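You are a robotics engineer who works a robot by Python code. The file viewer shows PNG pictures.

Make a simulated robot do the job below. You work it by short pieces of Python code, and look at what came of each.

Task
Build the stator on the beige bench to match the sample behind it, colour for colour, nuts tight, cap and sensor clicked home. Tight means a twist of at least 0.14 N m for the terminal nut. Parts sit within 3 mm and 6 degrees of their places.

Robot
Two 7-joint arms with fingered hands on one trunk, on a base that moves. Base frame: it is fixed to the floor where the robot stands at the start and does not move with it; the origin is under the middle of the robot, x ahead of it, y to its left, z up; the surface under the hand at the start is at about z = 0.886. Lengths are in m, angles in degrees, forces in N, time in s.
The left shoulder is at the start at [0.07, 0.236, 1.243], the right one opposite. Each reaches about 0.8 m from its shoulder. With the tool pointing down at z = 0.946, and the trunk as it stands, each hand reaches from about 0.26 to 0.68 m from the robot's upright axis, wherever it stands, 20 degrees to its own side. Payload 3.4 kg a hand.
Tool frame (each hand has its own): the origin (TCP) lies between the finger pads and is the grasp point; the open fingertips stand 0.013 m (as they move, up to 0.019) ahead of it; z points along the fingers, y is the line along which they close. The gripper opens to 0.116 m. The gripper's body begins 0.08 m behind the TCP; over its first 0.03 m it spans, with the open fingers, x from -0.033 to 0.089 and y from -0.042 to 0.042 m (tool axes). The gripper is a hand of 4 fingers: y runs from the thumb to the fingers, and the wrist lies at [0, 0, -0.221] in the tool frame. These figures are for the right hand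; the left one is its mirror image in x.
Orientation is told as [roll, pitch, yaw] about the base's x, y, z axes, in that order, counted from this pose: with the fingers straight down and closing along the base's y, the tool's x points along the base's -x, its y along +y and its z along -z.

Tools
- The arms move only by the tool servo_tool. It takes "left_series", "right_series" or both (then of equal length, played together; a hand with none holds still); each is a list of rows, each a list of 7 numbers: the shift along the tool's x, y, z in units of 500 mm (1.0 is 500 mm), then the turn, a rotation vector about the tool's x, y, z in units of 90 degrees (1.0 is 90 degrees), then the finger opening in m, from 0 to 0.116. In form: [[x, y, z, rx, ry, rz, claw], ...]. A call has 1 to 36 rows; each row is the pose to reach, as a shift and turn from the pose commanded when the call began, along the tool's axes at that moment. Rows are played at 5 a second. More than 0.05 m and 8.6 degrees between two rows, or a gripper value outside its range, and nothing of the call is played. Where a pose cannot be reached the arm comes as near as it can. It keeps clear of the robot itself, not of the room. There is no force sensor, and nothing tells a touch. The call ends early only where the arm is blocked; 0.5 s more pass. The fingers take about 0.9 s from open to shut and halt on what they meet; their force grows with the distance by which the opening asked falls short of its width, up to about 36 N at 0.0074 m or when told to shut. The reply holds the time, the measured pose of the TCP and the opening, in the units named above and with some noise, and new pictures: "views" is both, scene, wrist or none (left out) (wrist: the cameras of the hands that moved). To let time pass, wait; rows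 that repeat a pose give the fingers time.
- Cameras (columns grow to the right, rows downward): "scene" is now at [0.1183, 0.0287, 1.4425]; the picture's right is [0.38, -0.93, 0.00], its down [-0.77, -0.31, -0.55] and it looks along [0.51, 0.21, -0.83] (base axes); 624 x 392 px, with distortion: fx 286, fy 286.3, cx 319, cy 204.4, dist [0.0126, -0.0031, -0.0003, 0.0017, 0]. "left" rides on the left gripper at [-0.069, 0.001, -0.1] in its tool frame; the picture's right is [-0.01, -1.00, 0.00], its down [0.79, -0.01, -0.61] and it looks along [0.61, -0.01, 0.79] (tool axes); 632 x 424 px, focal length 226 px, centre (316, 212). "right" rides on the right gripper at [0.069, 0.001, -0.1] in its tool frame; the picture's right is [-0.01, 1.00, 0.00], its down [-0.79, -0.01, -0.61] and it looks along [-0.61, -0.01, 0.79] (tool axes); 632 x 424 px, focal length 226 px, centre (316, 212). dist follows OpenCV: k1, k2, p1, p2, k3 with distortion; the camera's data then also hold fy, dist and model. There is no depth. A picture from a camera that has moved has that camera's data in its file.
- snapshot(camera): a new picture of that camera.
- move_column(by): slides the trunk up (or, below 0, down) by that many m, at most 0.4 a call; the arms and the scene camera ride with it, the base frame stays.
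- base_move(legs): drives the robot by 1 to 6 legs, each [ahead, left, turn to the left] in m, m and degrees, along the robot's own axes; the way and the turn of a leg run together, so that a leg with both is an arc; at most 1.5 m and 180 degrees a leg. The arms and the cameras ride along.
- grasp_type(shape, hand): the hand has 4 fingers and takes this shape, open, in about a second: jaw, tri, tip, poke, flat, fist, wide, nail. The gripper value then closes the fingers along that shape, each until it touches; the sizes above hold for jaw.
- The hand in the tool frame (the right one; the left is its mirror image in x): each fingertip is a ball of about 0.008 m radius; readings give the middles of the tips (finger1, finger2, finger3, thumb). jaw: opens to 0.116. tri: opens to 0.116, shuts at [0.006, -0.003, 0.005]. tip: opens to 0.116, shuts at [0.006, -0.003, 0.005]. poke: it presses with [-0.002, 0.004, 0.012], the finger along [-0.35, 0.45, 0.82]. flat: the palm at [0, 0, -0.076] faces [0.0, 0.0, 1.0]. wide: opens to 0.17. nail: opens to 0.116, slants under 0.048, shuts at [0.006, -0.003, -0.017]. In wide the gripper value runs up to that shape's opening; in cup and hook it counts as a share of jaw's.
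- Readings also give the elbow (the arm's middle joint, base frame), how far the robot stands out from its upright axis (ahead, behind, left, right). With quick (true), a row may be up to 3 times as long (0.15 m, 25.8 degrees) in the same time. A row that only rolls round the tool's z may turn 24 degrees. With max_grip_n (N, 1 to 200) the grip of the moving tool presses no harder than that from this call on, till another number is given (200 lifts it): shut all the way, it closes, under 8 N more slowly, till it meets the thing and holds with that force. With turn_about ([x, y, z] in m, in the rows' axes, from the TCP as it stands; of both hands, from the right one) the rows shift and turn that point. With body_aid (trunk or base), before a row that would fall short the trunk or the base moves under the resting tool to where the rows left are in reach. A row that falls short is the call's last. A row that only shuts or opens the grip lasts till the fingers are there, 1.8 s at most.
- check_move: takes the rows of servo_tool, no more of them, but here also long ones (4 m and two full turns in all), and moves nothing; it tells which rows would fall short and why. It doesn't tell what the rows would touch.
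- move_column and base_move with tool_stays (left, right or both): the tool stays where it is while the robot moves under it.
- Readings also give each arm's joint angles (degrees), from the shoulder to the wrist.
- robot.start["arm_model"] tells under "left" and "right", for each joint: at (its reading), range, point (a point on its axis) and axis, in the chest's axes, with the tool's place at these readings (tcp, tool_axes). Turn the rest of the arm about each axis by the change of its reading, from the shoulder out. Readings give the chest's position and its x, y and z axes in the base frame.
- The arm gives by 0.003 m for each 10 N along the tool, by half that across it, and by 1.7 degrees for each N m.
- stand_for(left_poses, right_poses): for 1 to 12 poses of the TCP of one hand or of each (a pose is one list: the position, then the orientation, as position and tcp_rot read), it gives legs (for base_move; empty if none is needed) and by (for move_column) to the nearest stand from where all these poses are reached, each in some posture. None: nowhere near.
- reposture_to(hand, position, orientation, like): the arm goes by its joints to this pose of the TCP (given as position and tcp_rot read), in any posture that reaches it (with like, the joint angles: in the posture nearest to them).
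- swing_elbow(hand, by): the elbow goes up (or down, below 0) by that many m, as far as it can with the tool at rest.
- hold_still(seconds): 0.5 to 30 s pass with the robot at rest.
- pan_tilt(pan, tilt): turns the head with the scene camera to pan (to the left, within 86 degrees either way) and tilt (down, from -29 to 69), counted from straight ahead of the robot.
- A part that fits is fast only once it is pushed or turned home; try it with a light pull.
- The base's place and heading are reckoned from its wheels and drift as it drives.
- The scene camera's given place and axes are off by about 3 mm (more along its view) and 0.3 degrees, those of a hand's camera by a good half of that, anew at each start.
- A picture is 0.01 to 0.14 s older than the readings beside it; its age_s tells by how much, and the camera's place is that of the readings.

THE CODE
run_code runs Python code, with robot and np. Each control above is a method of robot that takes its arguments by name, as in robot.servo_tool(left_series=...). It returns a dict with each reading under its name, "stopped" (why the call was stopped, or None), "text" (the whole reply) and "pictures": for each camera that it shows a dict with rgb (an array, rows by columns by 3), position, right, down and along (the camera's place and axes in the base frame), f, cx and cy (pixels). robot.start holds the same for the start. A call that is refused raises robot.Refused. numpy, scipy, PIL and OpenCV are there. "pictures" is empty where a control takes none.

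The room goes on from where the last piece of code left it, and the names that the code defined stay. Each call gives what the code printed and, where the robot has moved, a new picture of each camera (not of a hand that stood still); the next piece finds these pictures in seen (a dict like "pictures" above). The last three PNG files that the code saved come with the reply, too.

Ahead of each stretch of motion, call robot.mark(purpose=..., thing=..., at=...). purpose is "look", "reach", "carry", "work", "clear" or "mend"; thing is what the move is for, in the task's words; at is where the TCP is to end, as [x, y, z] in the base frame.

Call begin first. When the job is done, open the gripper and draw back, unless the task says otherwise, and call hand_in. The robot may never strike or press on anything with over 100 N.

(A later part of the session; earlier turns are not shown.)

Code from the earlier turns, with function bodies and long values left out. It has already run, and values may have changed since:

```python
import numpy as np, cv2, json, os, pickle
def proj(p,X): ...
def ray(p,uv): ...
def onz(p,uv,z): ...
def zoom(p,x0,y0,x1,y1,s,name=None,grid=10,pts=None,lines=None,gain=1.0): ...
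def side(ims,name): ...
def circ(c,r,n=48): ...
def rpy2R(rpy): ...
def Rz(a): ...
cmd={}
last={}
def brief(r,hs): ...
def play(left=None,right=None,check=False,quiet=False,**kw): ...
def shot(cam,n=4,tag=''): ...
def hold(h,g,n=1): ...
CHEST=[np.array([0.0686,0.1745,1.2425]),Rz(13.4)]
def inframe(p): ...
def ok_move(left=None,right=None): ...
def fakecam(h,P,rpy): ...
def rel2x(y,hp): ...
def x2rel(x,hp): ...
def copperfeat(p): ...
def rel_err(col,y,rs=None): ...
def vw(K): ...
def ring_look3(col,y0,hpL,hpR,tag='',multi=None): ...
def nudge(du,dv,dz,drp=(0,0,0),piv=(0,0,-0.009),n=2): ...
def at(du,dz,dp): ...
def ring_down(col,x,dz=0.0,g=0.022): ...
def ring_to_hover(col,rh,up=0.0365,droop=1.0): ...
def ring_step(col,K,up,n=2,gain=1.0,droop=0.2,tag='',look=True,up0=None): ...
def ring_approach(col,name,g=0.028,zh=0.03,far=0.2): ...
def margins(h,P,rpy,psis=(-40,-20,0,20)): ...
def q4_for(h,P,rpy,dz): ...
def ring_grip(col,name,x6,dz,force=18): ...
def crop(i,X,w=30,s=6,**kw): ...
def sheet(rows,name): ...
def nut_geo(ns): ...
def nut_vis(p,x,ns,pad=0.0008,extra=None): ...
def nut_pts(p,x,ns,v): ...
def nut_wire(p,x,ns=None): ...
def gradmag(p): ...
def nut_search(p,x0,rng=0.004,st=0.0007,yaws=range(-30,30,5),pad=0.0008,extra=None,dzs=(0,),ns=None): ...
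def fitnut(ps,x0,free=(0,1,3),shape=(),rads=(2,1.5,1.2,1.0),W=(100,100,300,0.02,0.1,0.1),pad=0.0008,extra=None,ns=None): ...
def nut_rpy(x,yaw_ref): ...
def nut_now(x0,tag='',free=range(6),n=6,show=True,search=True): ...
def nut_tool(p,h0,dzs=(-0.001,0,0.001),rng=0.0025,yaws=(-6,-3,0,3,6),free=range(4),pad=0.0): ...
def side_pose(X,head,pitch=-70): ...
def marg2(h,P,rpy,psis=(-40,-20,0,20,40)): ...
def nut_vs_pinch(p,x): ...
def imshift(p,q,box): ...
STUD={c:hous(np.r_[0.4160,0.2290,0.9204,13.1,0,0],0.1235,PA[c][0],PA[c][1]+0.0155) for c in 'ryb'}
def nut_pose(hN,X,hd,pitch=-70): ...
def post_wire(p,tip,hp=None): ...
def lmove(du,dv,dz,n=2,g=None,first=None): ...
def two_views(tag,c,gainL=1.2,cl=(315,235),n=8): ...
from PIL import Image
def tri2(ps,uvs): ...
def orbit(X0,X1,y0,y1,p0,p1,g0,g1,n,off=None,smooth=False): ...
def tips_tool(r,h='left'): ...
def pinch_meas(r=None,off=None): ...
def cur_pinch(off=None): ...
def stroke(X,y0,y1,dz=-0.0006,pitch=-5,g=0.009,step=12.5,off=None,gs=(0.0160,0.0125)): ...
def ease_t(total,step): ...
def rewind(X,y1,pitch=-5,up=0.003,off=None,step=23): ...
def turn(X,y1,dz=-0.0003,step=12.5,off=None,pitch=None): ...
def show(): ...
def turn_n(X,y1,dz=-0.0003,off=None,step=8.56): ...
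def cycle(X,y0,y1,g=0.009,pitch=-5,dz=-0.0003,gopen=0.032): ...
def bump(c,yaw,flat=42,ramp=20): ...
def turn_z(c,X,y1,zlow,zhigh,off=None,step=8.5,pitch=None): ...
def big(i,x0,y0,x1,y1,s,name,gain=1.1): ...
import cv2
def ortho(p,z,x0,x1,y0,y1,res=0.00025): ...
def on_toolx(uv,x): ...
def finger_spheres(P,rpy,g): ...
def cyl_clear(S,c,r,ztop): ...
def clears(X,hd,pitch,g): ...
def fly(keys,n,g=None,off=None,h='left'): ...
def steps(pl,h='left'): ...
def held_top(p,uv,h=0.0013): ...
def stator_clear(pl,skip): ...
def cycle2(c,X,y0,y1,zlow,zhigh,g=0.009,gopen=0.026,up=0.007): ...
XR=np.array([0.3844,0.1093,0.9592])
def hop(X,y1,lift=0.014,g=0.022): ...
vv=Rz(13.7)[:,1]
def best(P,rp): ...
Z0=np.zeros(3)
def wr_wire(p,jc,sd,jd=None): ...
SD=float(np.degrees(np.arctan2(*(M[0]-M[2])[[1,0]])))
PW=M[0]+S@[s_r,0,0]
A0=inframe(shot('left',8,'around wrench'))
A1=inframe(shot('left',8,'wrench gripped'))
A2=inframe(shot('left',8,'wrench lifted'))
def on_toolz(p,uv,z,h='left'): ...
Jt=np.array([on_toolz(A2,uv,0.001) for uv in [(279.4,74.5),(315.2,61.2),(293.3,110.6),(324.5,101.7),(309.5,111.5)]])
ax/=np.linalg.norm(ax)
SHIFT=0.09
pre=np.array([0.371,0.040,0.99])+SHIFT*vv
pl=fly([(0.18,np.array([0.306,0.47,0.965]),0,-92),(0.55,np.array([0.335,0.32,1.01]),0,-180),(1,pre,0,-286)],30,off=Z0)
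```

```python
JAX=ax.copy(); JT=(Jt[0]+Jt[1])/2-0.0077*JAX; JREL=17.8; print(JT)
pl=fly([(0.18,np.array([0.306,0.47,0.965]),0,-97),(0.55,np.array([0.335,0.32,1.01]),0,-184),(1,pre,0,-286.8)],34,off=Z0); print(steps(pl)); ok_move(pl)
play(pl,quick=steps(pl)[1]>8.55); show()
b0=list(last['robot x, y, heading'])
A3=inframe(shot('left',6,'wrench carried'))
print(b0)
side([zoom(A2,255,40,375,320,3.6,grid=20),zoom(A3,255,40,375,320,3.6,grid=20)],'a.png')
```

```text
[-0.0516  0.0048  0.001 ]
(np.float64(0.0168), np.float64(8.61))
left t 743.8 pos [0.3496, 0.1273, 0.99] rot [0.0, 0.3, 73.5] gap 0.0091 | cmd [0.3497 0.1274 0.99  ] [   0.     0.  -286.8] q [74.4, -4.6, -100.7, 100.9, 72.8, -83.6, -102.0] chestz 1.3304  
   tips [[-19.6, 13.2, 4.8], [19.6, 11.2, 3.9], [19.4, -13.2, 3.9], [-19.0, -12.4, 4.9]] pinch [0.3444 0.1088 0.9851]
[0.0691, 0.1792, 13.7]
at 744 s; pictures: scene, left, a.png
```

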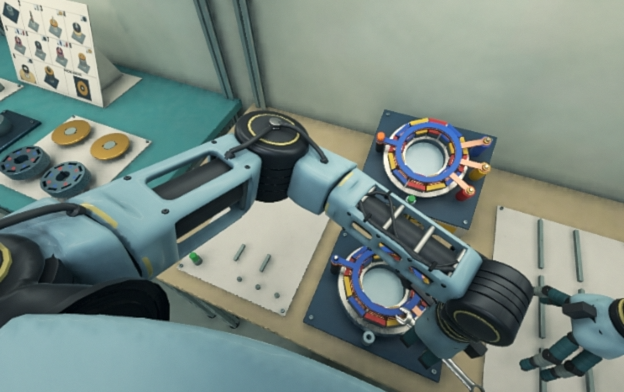

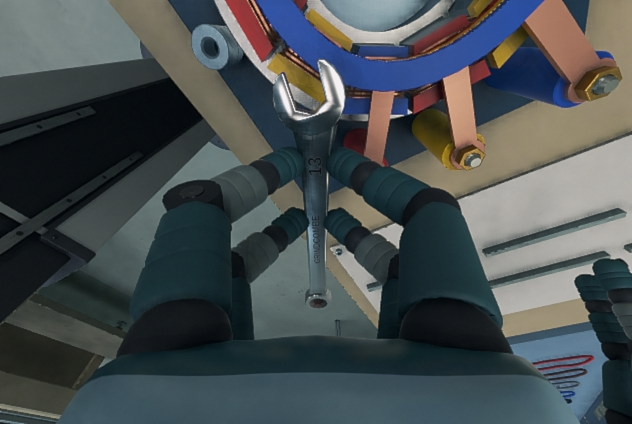

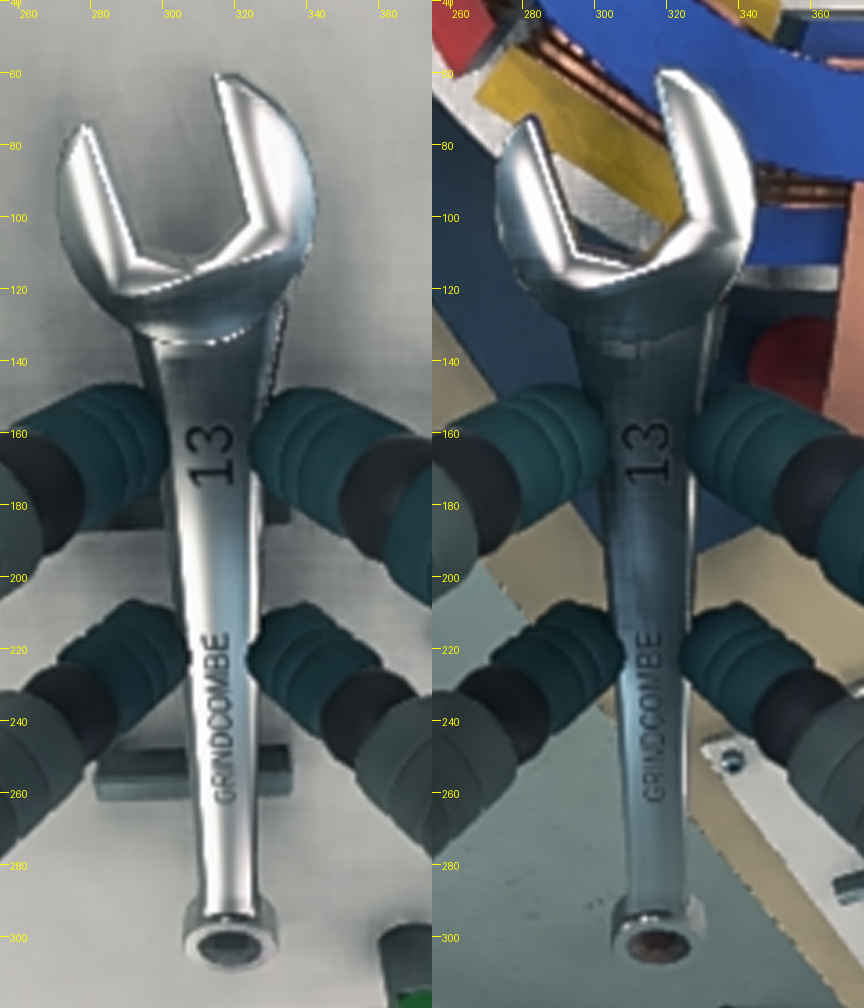

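```python
r=robot.base_move(legs=[[0,-SHIFT,0]]); last.update(r); b1=list(r['robot x, y, heading']); print(r['stopped'],b0,b1)
def rebase(b0,b1):
    dR=Rz(b1[2]-b0[2]); T=lambda P: dR@(P-np.r_[b0[:2],0])+np.r_[b1[:2],0]
    for h in cmd: cmd[h]['P']=T(cmd[h]['P']); cmd[h]['rpy']=cmd[h]['rpy']+[0,0,b1[2]-b0[2]]
    CHEST[0]=T(CHEST[0]); CHEST[1]=dR@CHEST[1]
rebase(b0,b1); brief(r,{'left':1,'right':1})
A=inframe(shot('left',8,'wrench near red'))
ln=[]
for c in 'ryb': ln+=post_wire(A,STUD[c])
zoom(A,230,0,560,200,4,'a.png',grid=20,lines=ln)
```

```text
None [0.0691, 0.1792, 13.7] [0.0859, 0.0859, 13.5]
left t 745.9 pos [0.3706, 0.0402, 0.99] rot [0.2, -0.1, 73.1] gap 0.0091 | cmd [0.3663 0.0332 0.99  ] [   0.    0. -287.] q [74.5, -5.0, -100.8, 100.6, 73.0, -84.0, -102.2] chestz 1.3304  
right t 745.9 pos [0.4963, -0.1144, 0.9861] rot [0.1, -14.9, 102.7] gap 0.1159 | cmd [ 0.4906 -0.1186  0.985 ] [  0.  -15.  102.8] q [80.7, 85.7, -106.1, 123.2, -92.4, 60.2, 35.5] chestz 1.3304
at 746 s; pictures: scene, right, left, a.png
```

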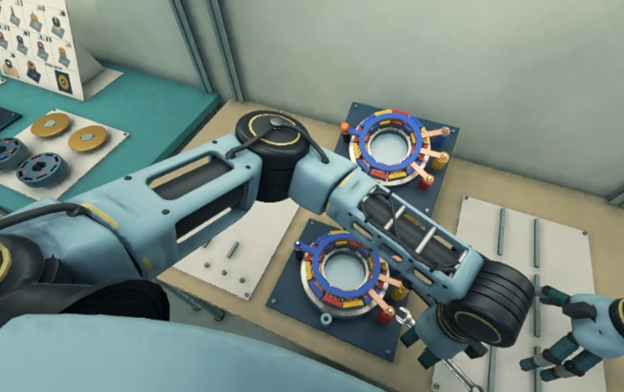

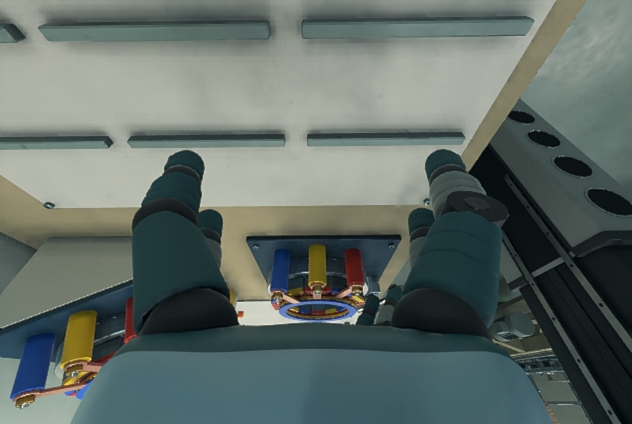

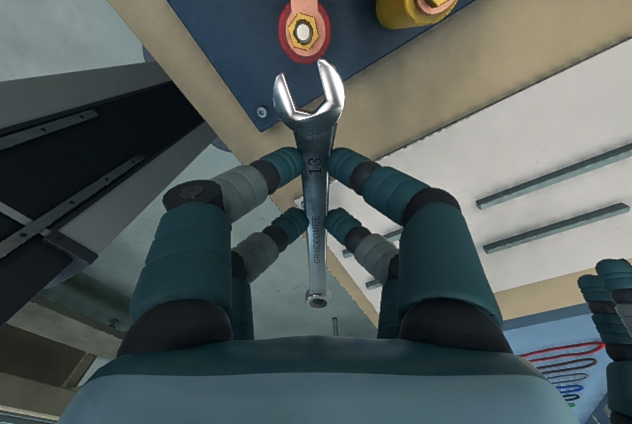

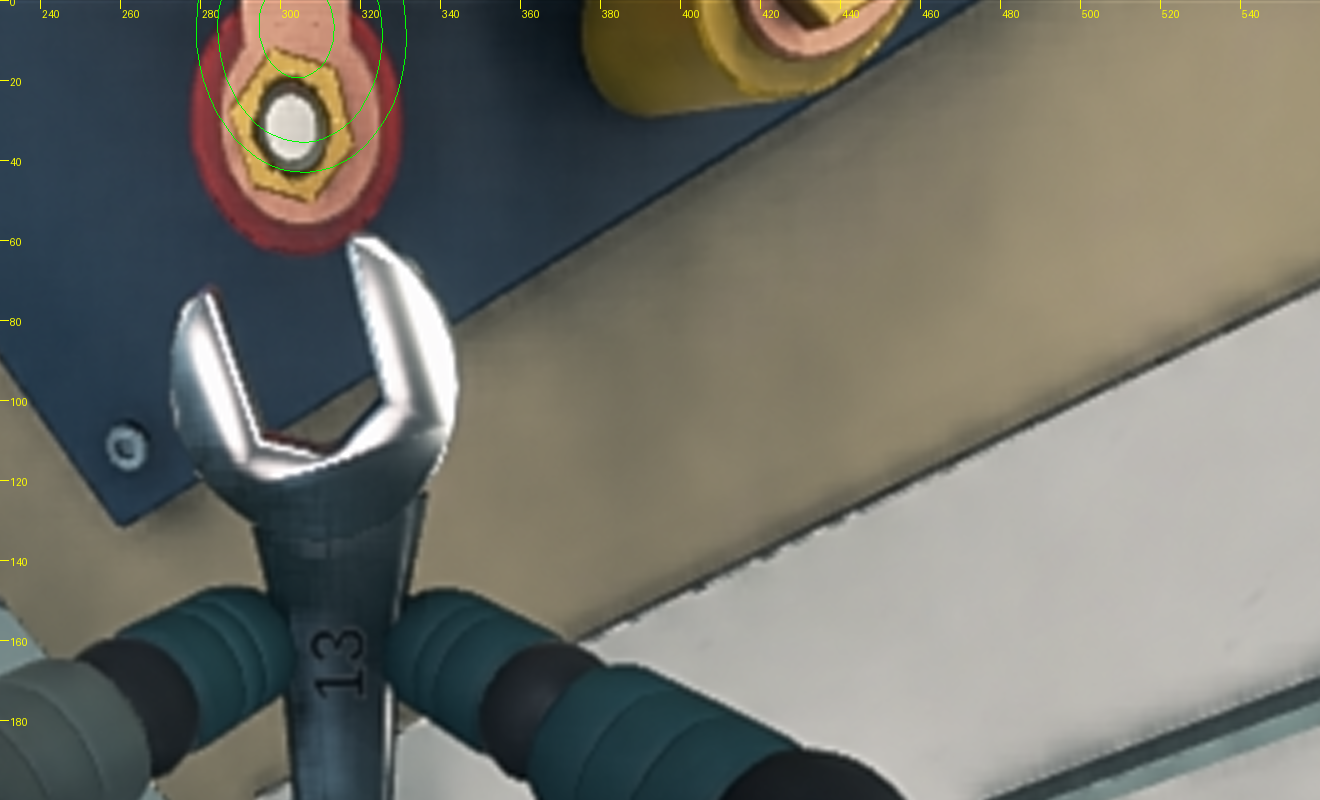

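```python
rebase(b1,b0); bI=[b0[0]-SHIFT*vv[0],b0[1]-SHIFT*vv[1],13.7]; rebase(b0,bI); brief(r,{'left':1,'right':1}); print(r['chest position'],CHEST[0])
A=inframe(shot('left',8,'wrench near red'))
ZT={'r':0.9557,'y':0.9598,'b':0.9639}   # nut tops
def hexfit(p,corners,z):
    Q=np.array([np.ravel(onz(p,uv,z)) for uv in corners]); c=Q.mean(0); a=np.degrees(np.arctan2(Q[:,1]-c[1],Q[:,0]-c[0]))
    ang=np.degrees(np.angle(np.exp(1j*np.radians(a*6)).mean()))/6
    return c,ang,np.linalg.norm(Q[:,:2]-c[:2],axis=1).mean()
zoom(A,265,0,355,125,9,'a.png',grid=10)
```

```text
left t 745.9 pos [0.3706, 0.0402, 0.99] rot [0.2, -0.1, 73.1] gap 0.0091 | cmd [0.371 0.04  0.99 ] [   0.     0.  -286.8] q [74.5, -5.0, -100.8, 100.6, 73.0, -84.0, -102.2] chestz 1.3304  
right t 745.9 pos [0.4963, -0.1144, 0.9861] rot [0.1, -14.9, 102.7] gap 0.1159 | cmd [ 0.4958 -0.1113  0.985 ] [  0. -15. 103.] q [80.7, 85.7, -106.1, 123.2, -92.4, 60.2, 35.5] chestz 1.3304  
[0.0901, 0.0857, 1.3304] [0.0909 0.088  1.3279]
at 746 s; pictures: a.png
```

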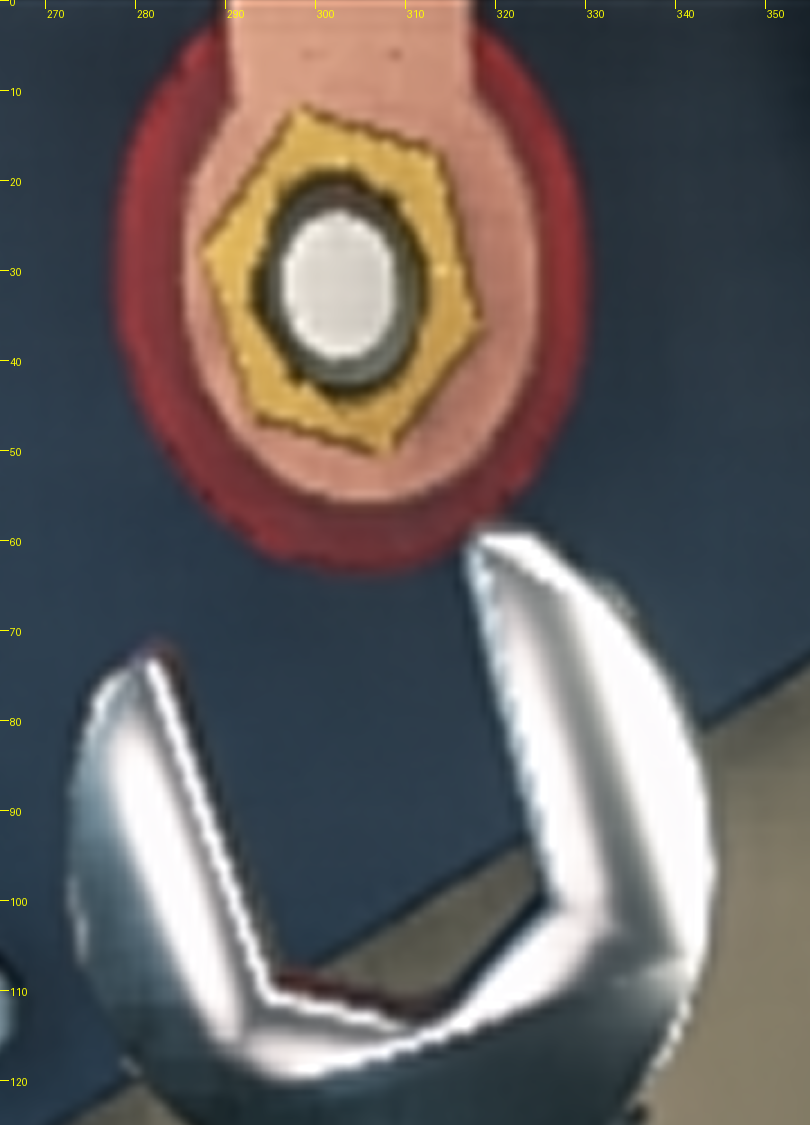

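```python
c,ang,rr=hexfit(A,[(298.5,11.8),(313.8,16.4),(318.5,36),(307.8,50.6),(293.2,46.4),(287.5,28)],ZT['r']); print(c,'corner dir',ang%60,'r',rr,'old',XR)
def jawfit(uvs,z=0.0005):
    Jt=np.array([on_toolz(None,uv,z) for uv in uvs]); ax=(Jt[0]+Jt[1]-Jt[2]-Jt[3]); ax/=np.linalg.norm(ax); n=np.array([ax[1],-ax[0],0])
    print('gap tips/root',abs((Jt[0]-Jt[1])@n).round(5),abs((Jt[2]-Jt[3])@n).round(5),'rel',np.degrees(np.arctan2(ax[1],-ax[0])).round(2))
    m=Jt[:4].mean(0); m=m+ax*(((Jt[0]+Jt[1])/2-m)@ax-0.0077); return m,float(np.degrees(np.arctan2(ax[1],-ax[0])))
JT,JREL=jawfit([(282.8,72.5),(317,60),(295.4,109.3),(325.2,100.3)]); print(JT,JREL)
RO=inframe(shot('right',8,'right: wrench near red')); uv=proj(RO,c)[0]; zoom(RO,uv[0]-45,uv[1]-30,uv[0]+55,uv[1]+35,12,'a.png',grid=10,gain=1.3,lines=post_wire(RO,np.r_[c[:2],0.9612]))
```

```text
[0.3855 0.1089 0.9557] corner dir 30.847560755476707 r 0.0073484452004148465 old [0.3844 0.1093 0.9592]
gap tips/root 0.01365 0.01283 rel 16.09
[-0.0521  0.004   0.0005] 16.09061393069897
at 746 s; pictures: a.png
```

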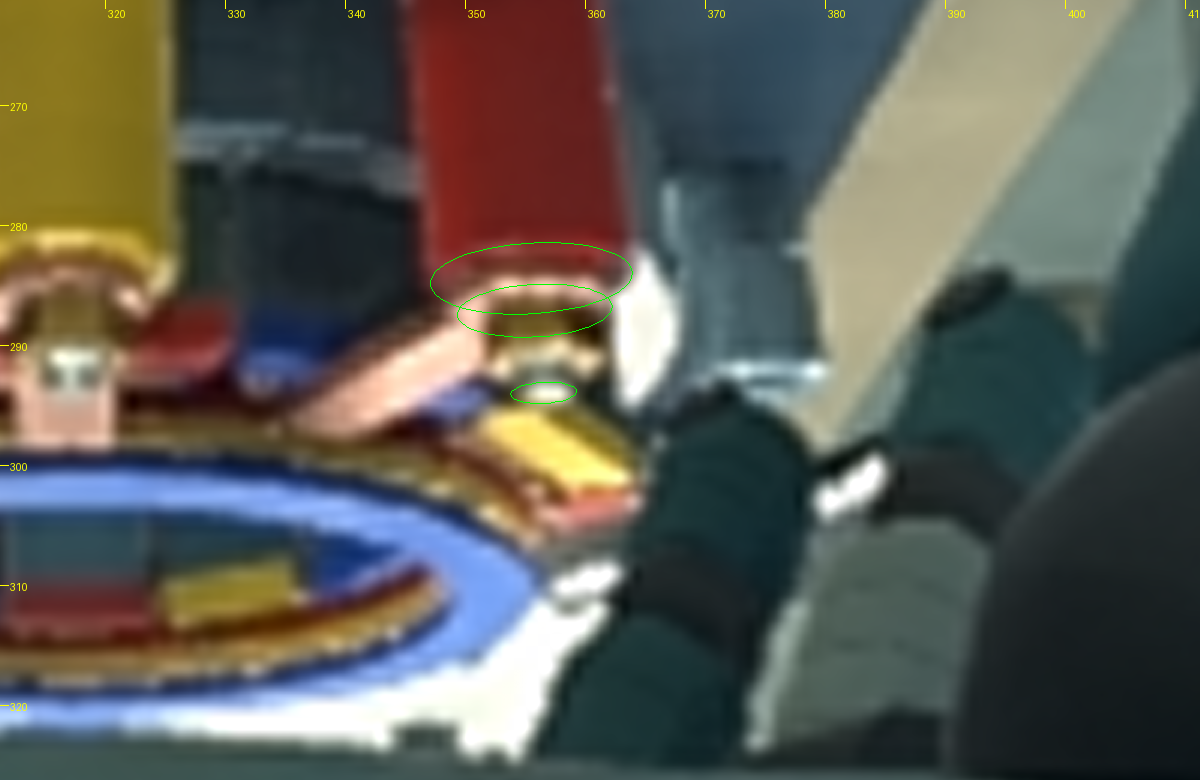

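```python
def wpose(c,J,back,z):
    yaw=J-JREL; yaw=yaw-360 if yaw>-20 else yaw; rp=np.array([0,0,yaw]); X=np.r_[c[:2]-back*Rz(J)[:2,0],0]; P=X-rpy2R(rp)@JT; P[2]=z; return P,rp
def wviews(tag,cn,n=8):
    A=inframe(shot('left',n,tag)); RO=inframe(shot('right',n,'right: '+tag)); uv=proj(RO,cn)[0]
    side([zoom(A,262,10,352,130,7,grid=10),zoom(RO,round(uv[0])-20,round(uv[1])-22,round(uv[0])+25,round(uv[1])+20,15,grid=5,gain=1.3)],'a.png'); return A,RO
JREL=16.5; CR=c.copy(); JR=90.8
P,rp=wpose(CR,JR,0.018,0.9572); print(P,rp,stator_clear([(P,rp,0.010)],'x'))
robot.mark(purpose='carry',thing='wrench',at=list(np.round(wpose(CR,JR,0,0.957)[0],4)))
pl=fly([(0.5,np.r_[P[:2],0.971],0,rp[2]),(1,P,0,rp[2])],7,off=Z0); ok_move(pl); play(pl); show()
A,RO=wviews('jaw before red',CR)
```

```text
[0.3755 0.0397 0.9572] [   0.     0.  -285.7] {'r': 30.2, 'y': 50.8, 'b': 101.8, 'ring': 95.8}
left t 747.7 pos [0.3743, 0.0397, 0.958] rot [0.2, -0.2, 74.2] gap 0.0091 | cmd [0.3755 0.0397 0.9572] [   0.     0.  -285.7] q [71.6, -5.5, -104.0, 96.8, 70.1, -80.9, -103.0] chestz 1.3304  
   tips [[-19.6, 13.2, 4.8], [19.6, 11.2, 3.9], [19.4, -13.2, 3.9], [-19.0, -12.4, 4.9]] pinch [0.3693 0.0212 0.9529]
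at 748 s; pictures: scene, left, a.png
```

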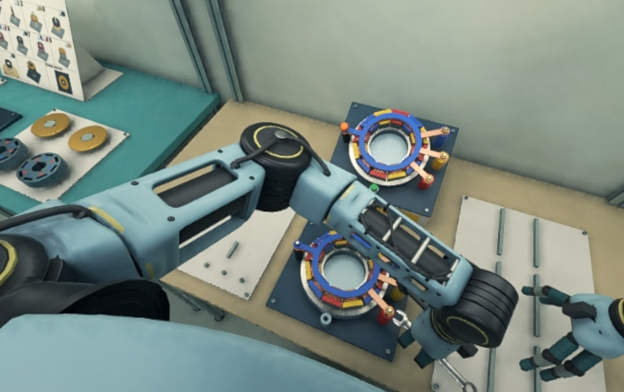

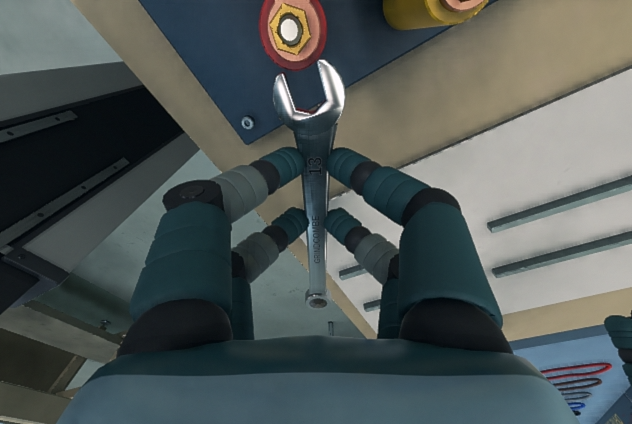

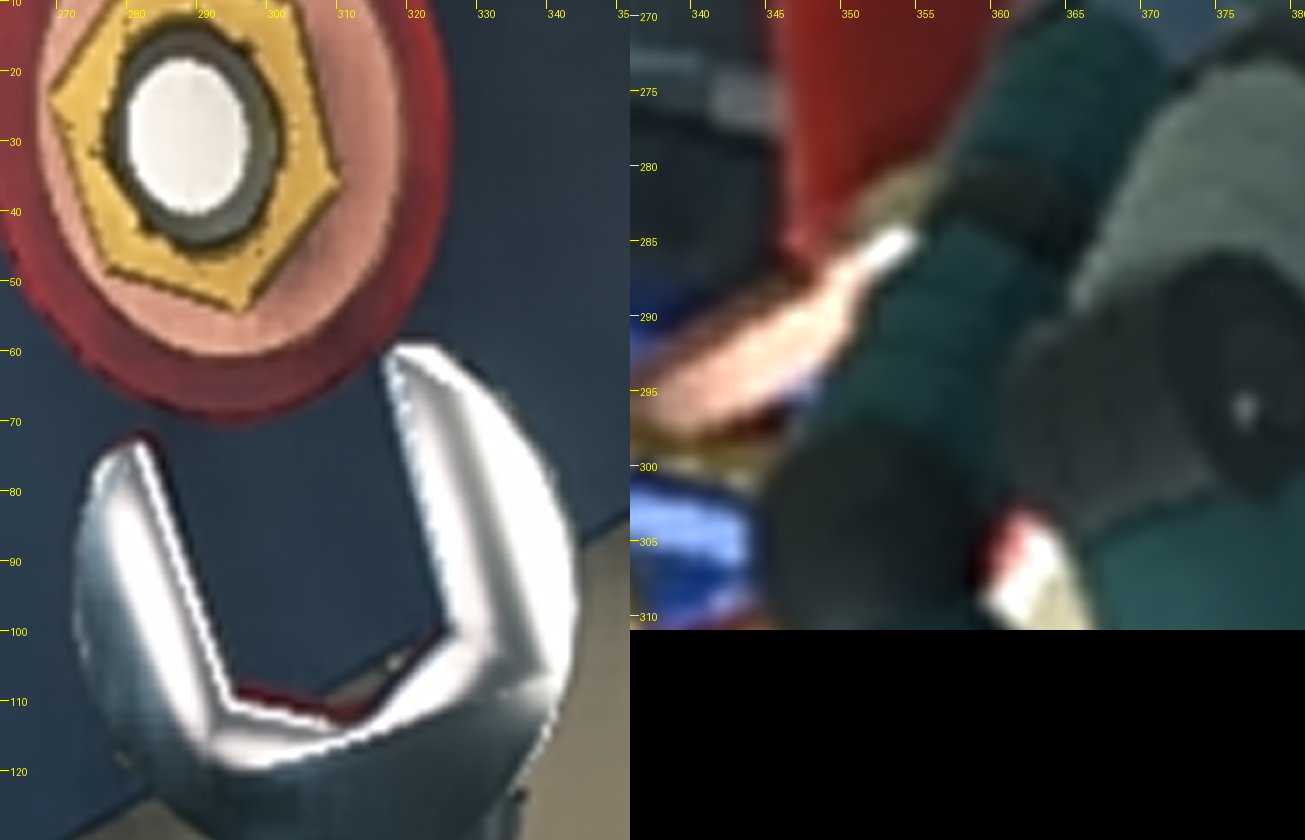

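```python
def hexedge(p,c0,ang0,z,it=3):
    """refine the nut's top hexagon on the brass colour mask (ortho-rectified)"""
    res=0.0001; n=260; g=(np.arange(n)-n/2+0.5)*res; Xg,Yg=np.meshgrid(c0[0]+g,c0[1]+g,indexing='ij')
    uv=proj(p,np.stack([Xg.ravel(),Yg.ravel(),np.full(Xg.size,z)],1)).astype(np.float32)
    im=cv2.remap(np.clip(p['rgb'],0,255).astype(np.float32),uv[:,0].reshape(Xg.shape),uv[:,1].reshape(Xg.shape),cv2.INTER_CUBIC)
    return im,Xg,Yg
def topview(p,c0,z,R=0.02,res=0.00005,lines=(),gain=1.0):
    """plan view, base x up, base y to the left"""
    n=int(2*R/res); g=-(np.arange(n)-n/2+0.5)*res; Xg,Yg=np.meshgrid(c0[0]+g,c0[1]+g,indexing='ij')
    uv=proj(p,np.stack([Xg.ravel(),Yg.ravel(),np.full(Xg.size,z)],1)).astype(np.float32)
    im=cv2.remap(np.clip(p['rgb']*gain,0,255).astype(np.uint8),uv[:,0].reshape(Xg.shape),uv[:,1].reshape(Xg.shape),cv2.INTER_CUBIC)
    from PIL import ImageDraw
    I=Image.fromarray(im); d=ImageDraw.Draw(I)
    for L in lines: d.line([((c0[1]-q[1])/res+n/2,(c0[0]-q[0])/res+n/2) for q in L],fill=(0,255,0))
    return I
def hexline(c,J): return np.array([c+0.0075*Rz(J+60*k)[:,0] for k in range(7)])
def jawline(P,rp,ztop=0.0005):
    R=rpy2R(rp); o=P+R@JT; J=Rz(rp[2]+JREL); return np.array([o+J@[a,b,0] for a,b in ((0.0077,0.0068),(-0.0062,0.0068),(-0.0085,0),(-0.0062,-0.0068),(0.0077,-0.0068))])
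c1,ang1,rr=hexfit(A,[(269,24),(277.3,48.3),(296.3,54.6),(310,36.3),(303.3,10.5),(283.2,3.5)],ZT['r']-0.0008); print(c1,ang1%60,rr)
cc=cmd['left']; o=cc['P']+rpy2R(cc['rpy'])@JT; Jn=cc['rpy'][2]+JREL; print('nut in jaw frame',(Rz(-Jn)@(c1-o)*1000).round(2))
I1=topview(A,c1-0.008*Rz(JR)[:,0],ZT['r']-0.0005,0.02,0.00006,[hexline(c1,JR),jawline(cc['P'],cc['rpy'])])
Pm=np.array(last['left_position']); om=Pm+rpy2R(last['left_tcp_rot'])@JT; hc=om-0.003*Rz(Jn)[:,0]
I2=zoom(RO,340,270,372,300,22,grid=5,gain=1.3,lines=[proj(RO,circ(hc,0.014)),proj(RO,circ(hc-[0,0,0.0053],0.014))]+post_wire(RO,np.r_[CR[:2],0.9612]))
side([I1,I2],'a.png')
```

```text
[0.3855 0.1097 0.9549] 30.661622920435295 0.007267237288488556
nut in jaw frame [18.76 -0.   -1.8 ]
at 748 s; pictures: a.png
```

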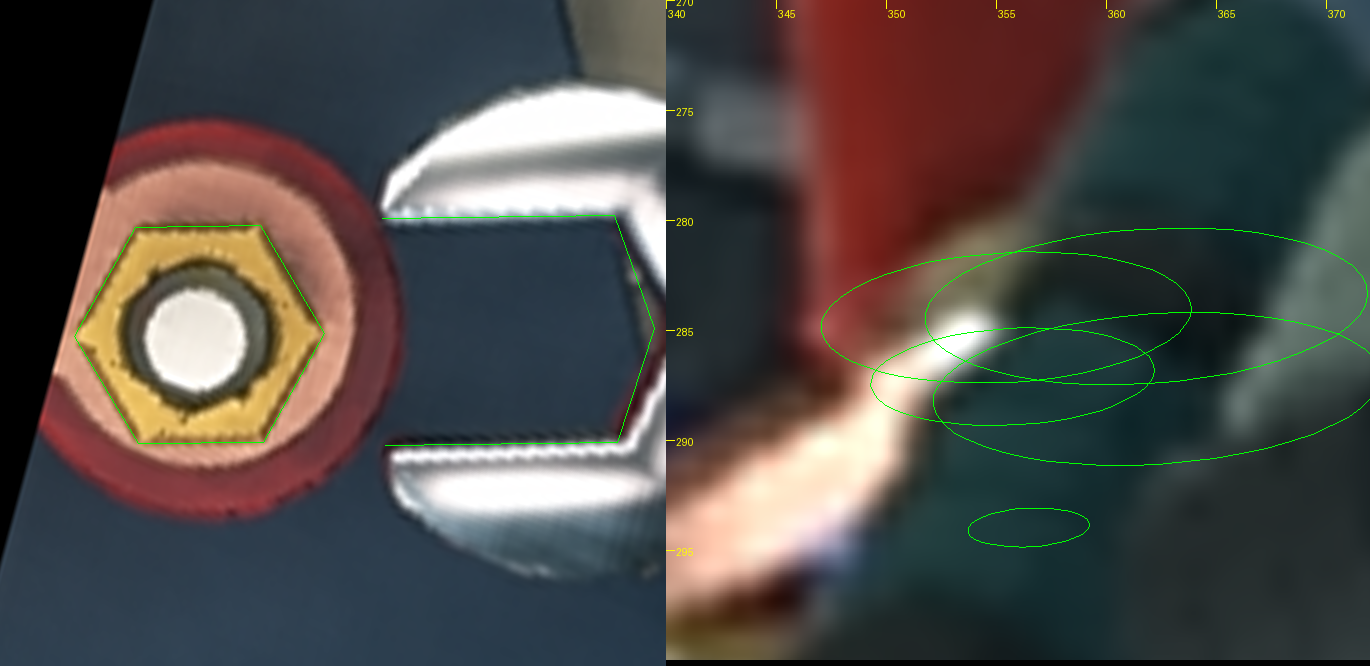

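```python
def wslide(d,lat=0.0,dz=0.0,dyaw=0.0,n=4):
    cc=cmd['left']; Jn=cc['rpy'][2]+JREL; o=cc['P']+rpy2R(cc['rpy'])@JT; pl=[]
    s=np.ones(n); s[-1]=0.5; t=np.cumsum(s)/s.sum()
    for k,tt in enumerate(t):
        tl=min(1,(k+1)/2); rp=cc['rpy']+[0,0,dyaw*tl]; pl.append((o+Rz(Jn)@[d*tt,lat*tl,dz*tl]-rpy2R(rp)@JT,rp,cc['g']))
    ok_move(pl); return play(pl)
def wplan(tag,z,n=8,hexa=None,R=0.02):
    A=inframe(shot('left',n,tag)); cc=cmd['left']; o=cc['P']+rpy2R(cc['rpy'])@JT
    ln=[jawline(cc['P'],cc['rpy'])]+([hexline(*hexa)] if hexa else [])
    return A,topview(A,o,z,R,0.00006,ln)
wslide(0.010,0,0.0002)
A,I1=wplan('jaw half on red',ZT['r']-0.0005); side([I1,zoom(A,262,10,352,130,5.5,grid=10)],'a.png')
```

```text
left t 748.9 pos [0.3735, 0.0506, 0.9587] rot [0.2, -0.1, 74.2] gap 0.0091 | cmd [0.3754 0.0497 0.9574] [   0.     0.  -285.7] q [71.9, -3.4, -104.1, 98.8, 69.9, -80.7, -103.0] chestz 1.3304
at 749 s; pictures: scene, left, a.png
```

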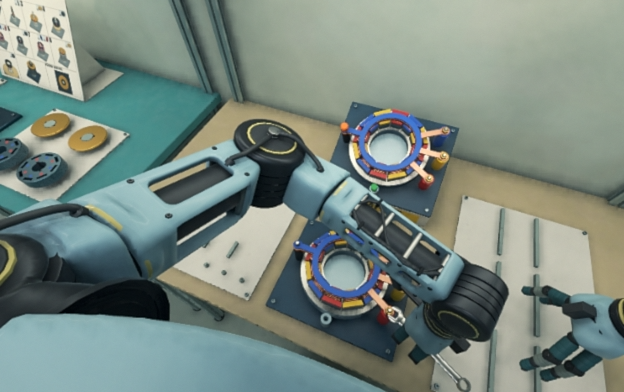

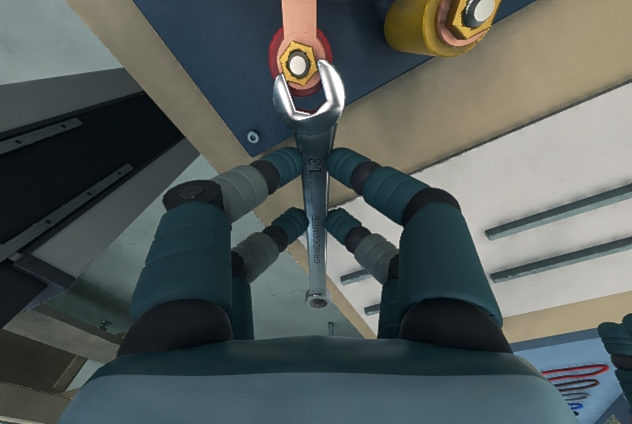

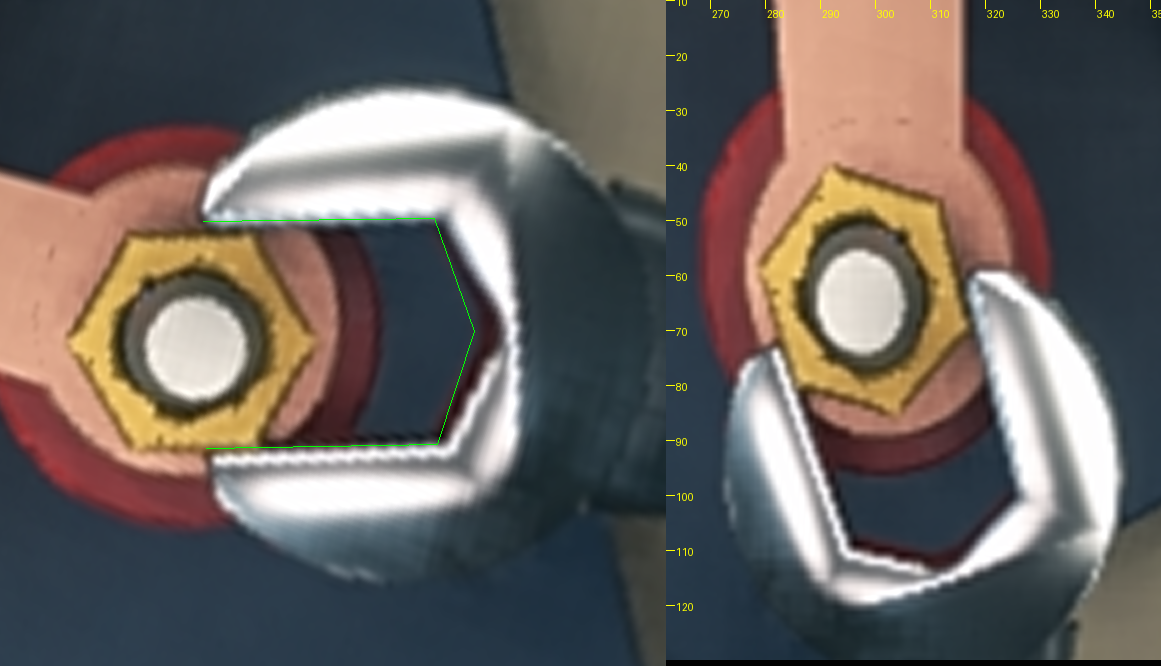

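```python
wslide(0.0082,0.0002,-0.0014)
A,I1=wplan('jaw on red',ZT['r']-0.0005); RO=inframe(shot('right',8,'right: jaw on red'))
side([I1,zoom(RO,340,270,372,300,20,grid=5,gain=1.3)],'a.png')
```

```text
left t 750.1 pos [0.3748, 0.0582, 0.9577] rot [0.2, -0.2, 74.2] gap 0.0091 | cmd [0.3751 0.0579 0.956 ] [   0.     0.  -285.7] q [72.1, -2.0, -104.3, 100.1, 69.7, -80.6, -103.1] chestz 1.3304
at 750 s; pictures: scene, left, a.png
```

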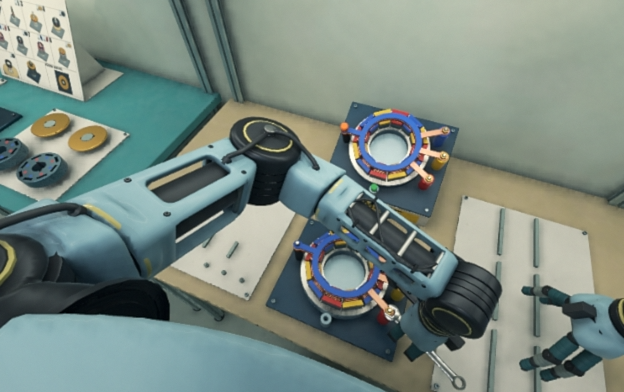

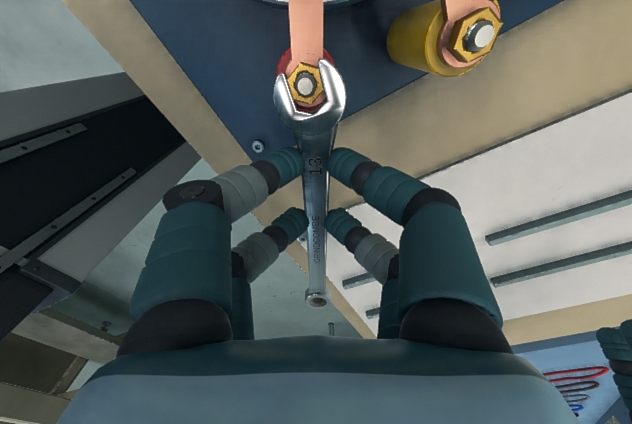

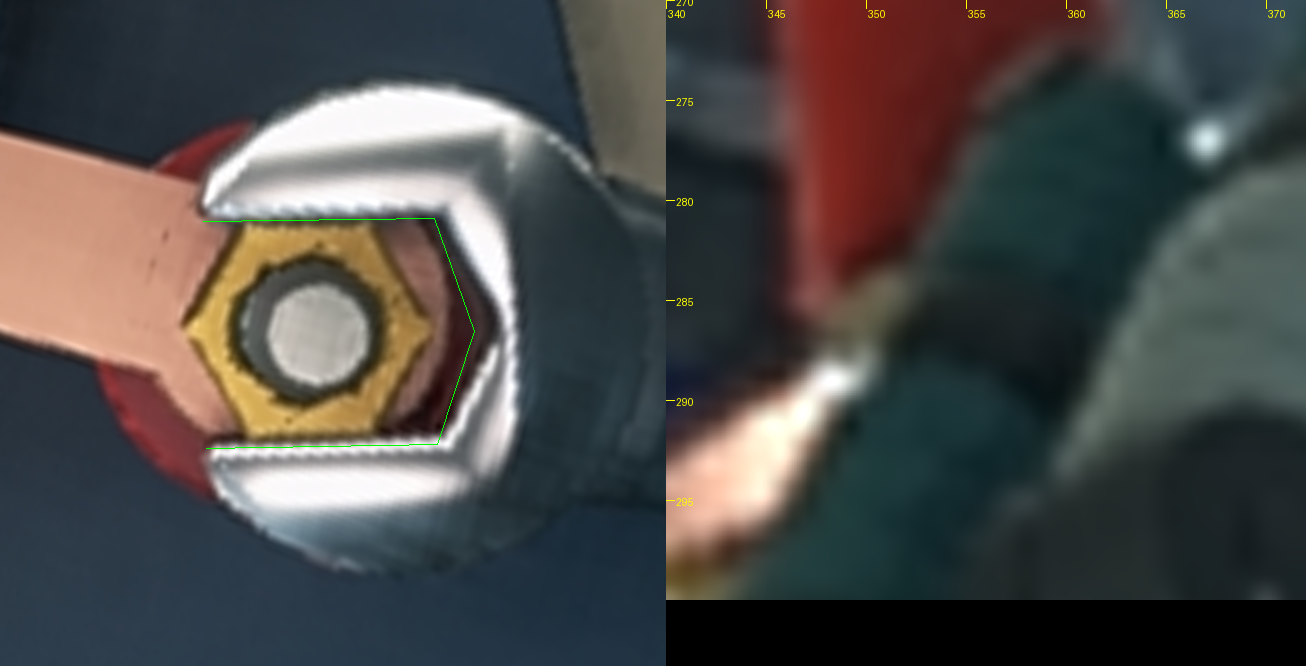

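```python
def wturn(c,dyaw,step=4.0,push=0.0,dz=0.0):
    cc=cmd['left']; n=max(2,int(np.ceil(abs(dyaw)/step))+1); s=np.ones(n); s[0]=0.6; s[-1]=0.4; t=np.cumsum(s)/s.sum(); pl=[]
    c=np.r_[c[:2],0]
    for k,tt in enumerate(t):
        Rr=Rz(dyaw*tt); tl=min(1,(k+1)/2); P=c+Rr@(cc['P']-c+Rz(cc['rpy'][2]+JREL)@[push*tl,0,dz*tl]); pl.append((P,cc['rpy']+[0,0,dyaw*tt],cc['g']))
    ok_move(pl); r=play(pl); print('   err mm',(Rz(-cmd['left']['rpy'][2])@(np.array(last['left_position'])-cmd['left']['P'])*1000).round(1),'tips',(np.array(last['left_fingertips'])*1000).round(1).tolist()); return r
def jview(p,z,R=0.017,res=0.00005):
    """plan view in the jaw's frame, opening to the top"""
    cc=cmd['left']; o=cc['P']+rpy2R(cc['rpy'])@JT; J=Rz(cc['rpy'][2]+JREL)
    n=int(2*R/res); g=-(np.arange(n)-n/2+0.5)*res; a,b=np.meshgrid(g,g,indexing='ij'); X=np.stack([a.ravel(),b.ravel(),0*a.ravel()],1)@J.T+np.r_[o[:2],z]
    uv=proj(p,X).astype(np.float32); im=cv2.remap(np.clip(p['rgb'],0,255).astype(np.uint8),uv[:,0].reshape(a.shape),uv[:,1].reshape(a.shape),cv2.INTER_CUBIC)
    from PIL import ImageDraw
    I=Image.fromarray(im); d=ImageDraw.Draw(I); d.line([(n/2-b_/res,n/2-a_/res) for a_,b_ in ((0.0077,0.0068),(-0.0062,0.0068),(-0.0085,0),(-0.0062,-0.0068),(0.0077,-0.0068))],fill=(0,255,0))
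    return I,im
robot.mark(purpose='work',thing='terminal nut',at=list(np.round(cmd['left']['P'],4)))
CR=np.array([0.3853,0.1093,ZT['r']])
I0,_=jview(A,ZT['r']-0.0005)
wturn(CR,-12,push=0.002)
A=inframe(shot('left',8,'red wrench 1')); I1,_=jview(A,ZT['r']-0.0005); side([I0,I1],'a.png')
```

```text
left t 751.3 pos [0.3628, 0.0621, 0.9571] rot [0.0, -0.2, 62.4] gap 0.0097 | cmd [0.365  0.0631 0.956 ] [   0.     0.  -297.7] q [73.2, -1.2, -105.8, 103.0, 69.7, -79.5, -112.6] chestz 1.3304  
   err mm [-1.9  1.5  1.1] tips [[-19.6, 13.2, 4.8], [19.6, 11.2, 3.9], [19.4, -13.2, 3.9], [-18.1, -12.2, 5.0]]
at 751 s; pictures: scene, left, a.png
```

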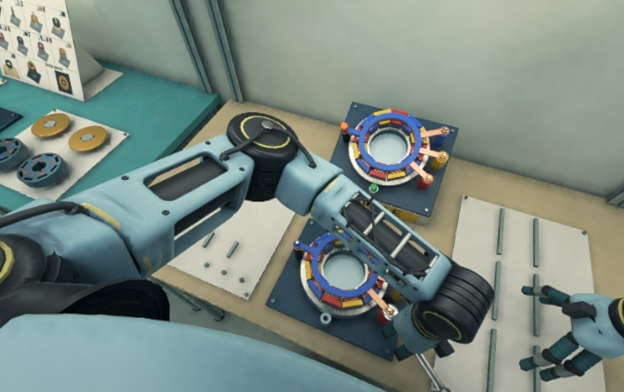

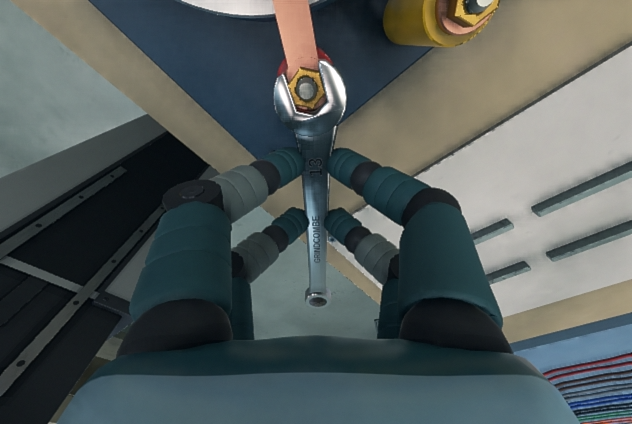

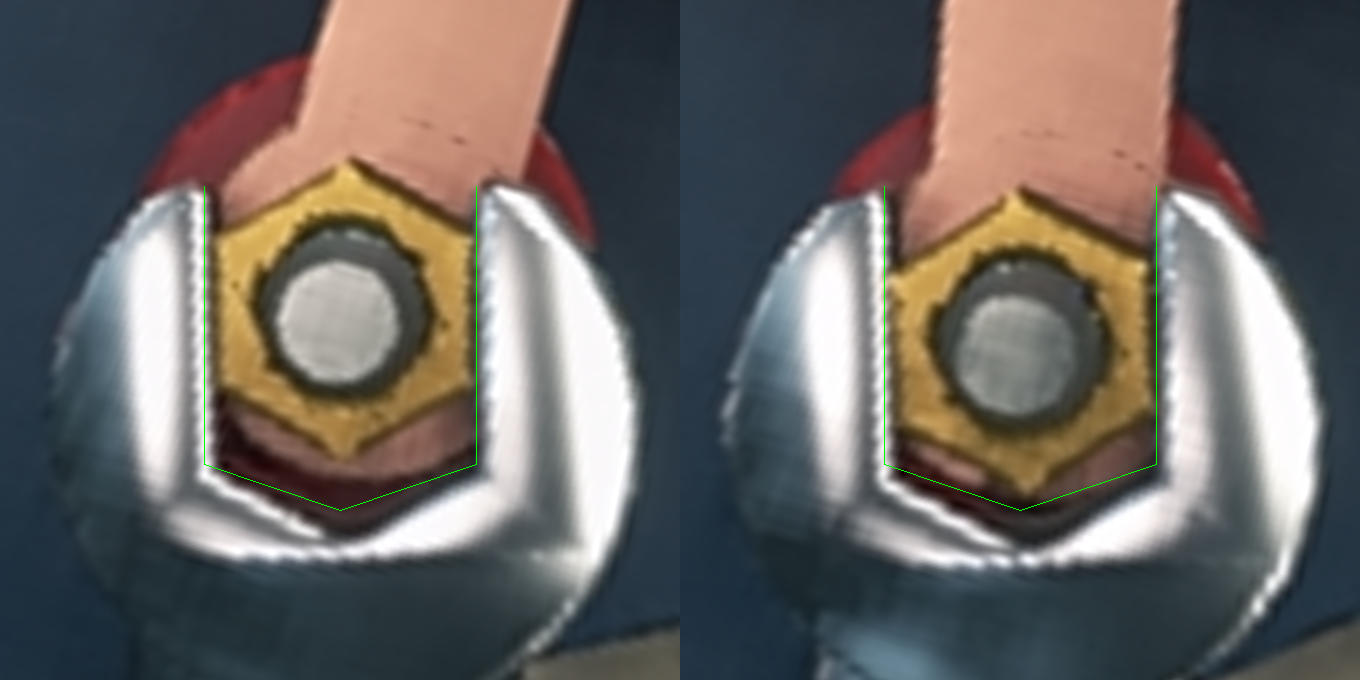

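```python
I0=I1; wturn(CR,-12,push=0.0005)
A=inframe(shot('left',8,'red wrench 2')); I1,_=jview(A,ZT['r']-0.0005); side([I0,I1],'a.png')
```

```text
left t 752.6 pos [0.3555, 0.0675, 0.9566] rot [0.1, -0.4, 50.3] gap 0.0097 | cmd [0.356  0.0688 0.956 ] [   0.     0.  -309.7] q [74.5, -0.5, -107.2, 105.5, 70.0, -78.7, -122.6] chestz 1.3304  
   err mm [-1.3 -0.4  0.6] tips [[-19.6, 13.2, 4.8], [19.6, 11.2, 3.9], [19.4, -13.2, 3.9], [-17.8, -11.4, 4.7]]
at 753 s; pictures: scene, left, a.png
```

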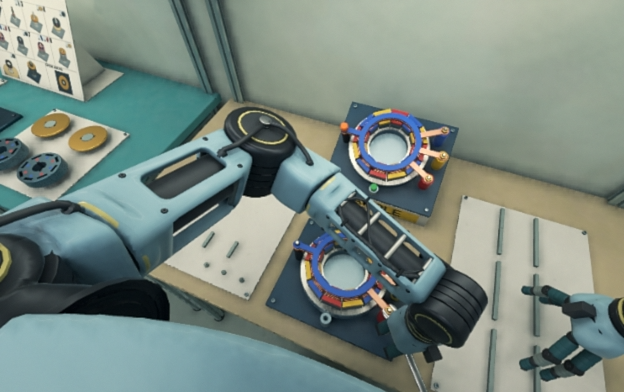

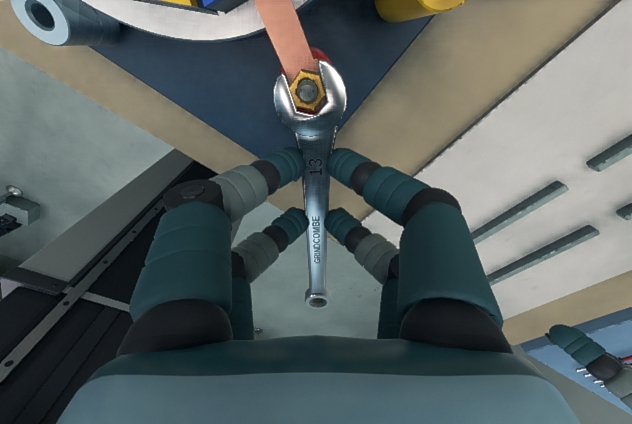

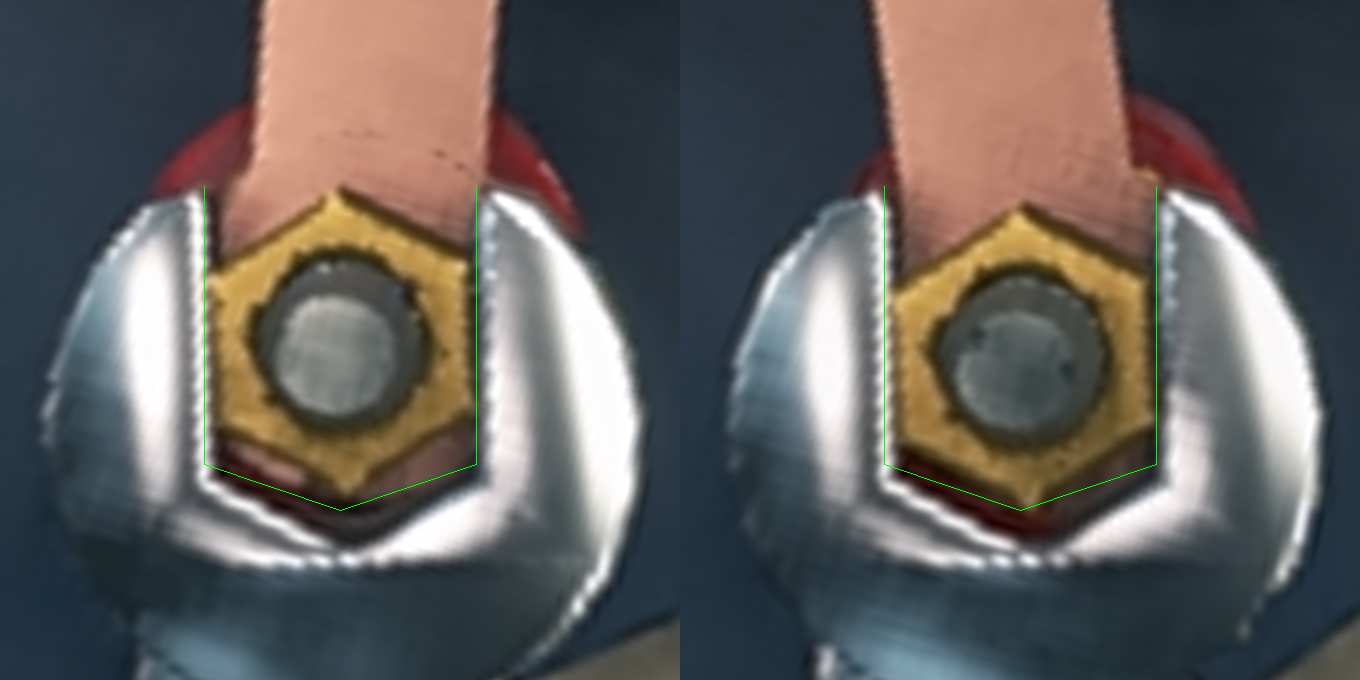

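```python
I0=I1; wturn(CR,-12)
A=inframe(shot('left',8,'red wrench 3')); I1,_=jview(A,ZT['r']-0.0005); side([I0,I1],'a.png')
```

```text
left t 753.8 pos [0.3471, 0.0752, 0.9568] rot [0.1, -0.2, 38.4] gap 0.0098 | cmd [0.3482 0.0758 0.956 ] [   0.     0.  -321.7] q [75.8, 0.7, -108.6, 108.2, 70.0, -77.4, -132.8] chestz 1.3304  
   err mm [-1.2  0.3  0.8] tips [[-19.6, 13.2, 4.8], [19.6, 11.2, 3.9], [19.4, -13.2, 3.9], [-17.8, -11.4, 4.7]]
at 754 s; pictures: scene, left, a.png
```

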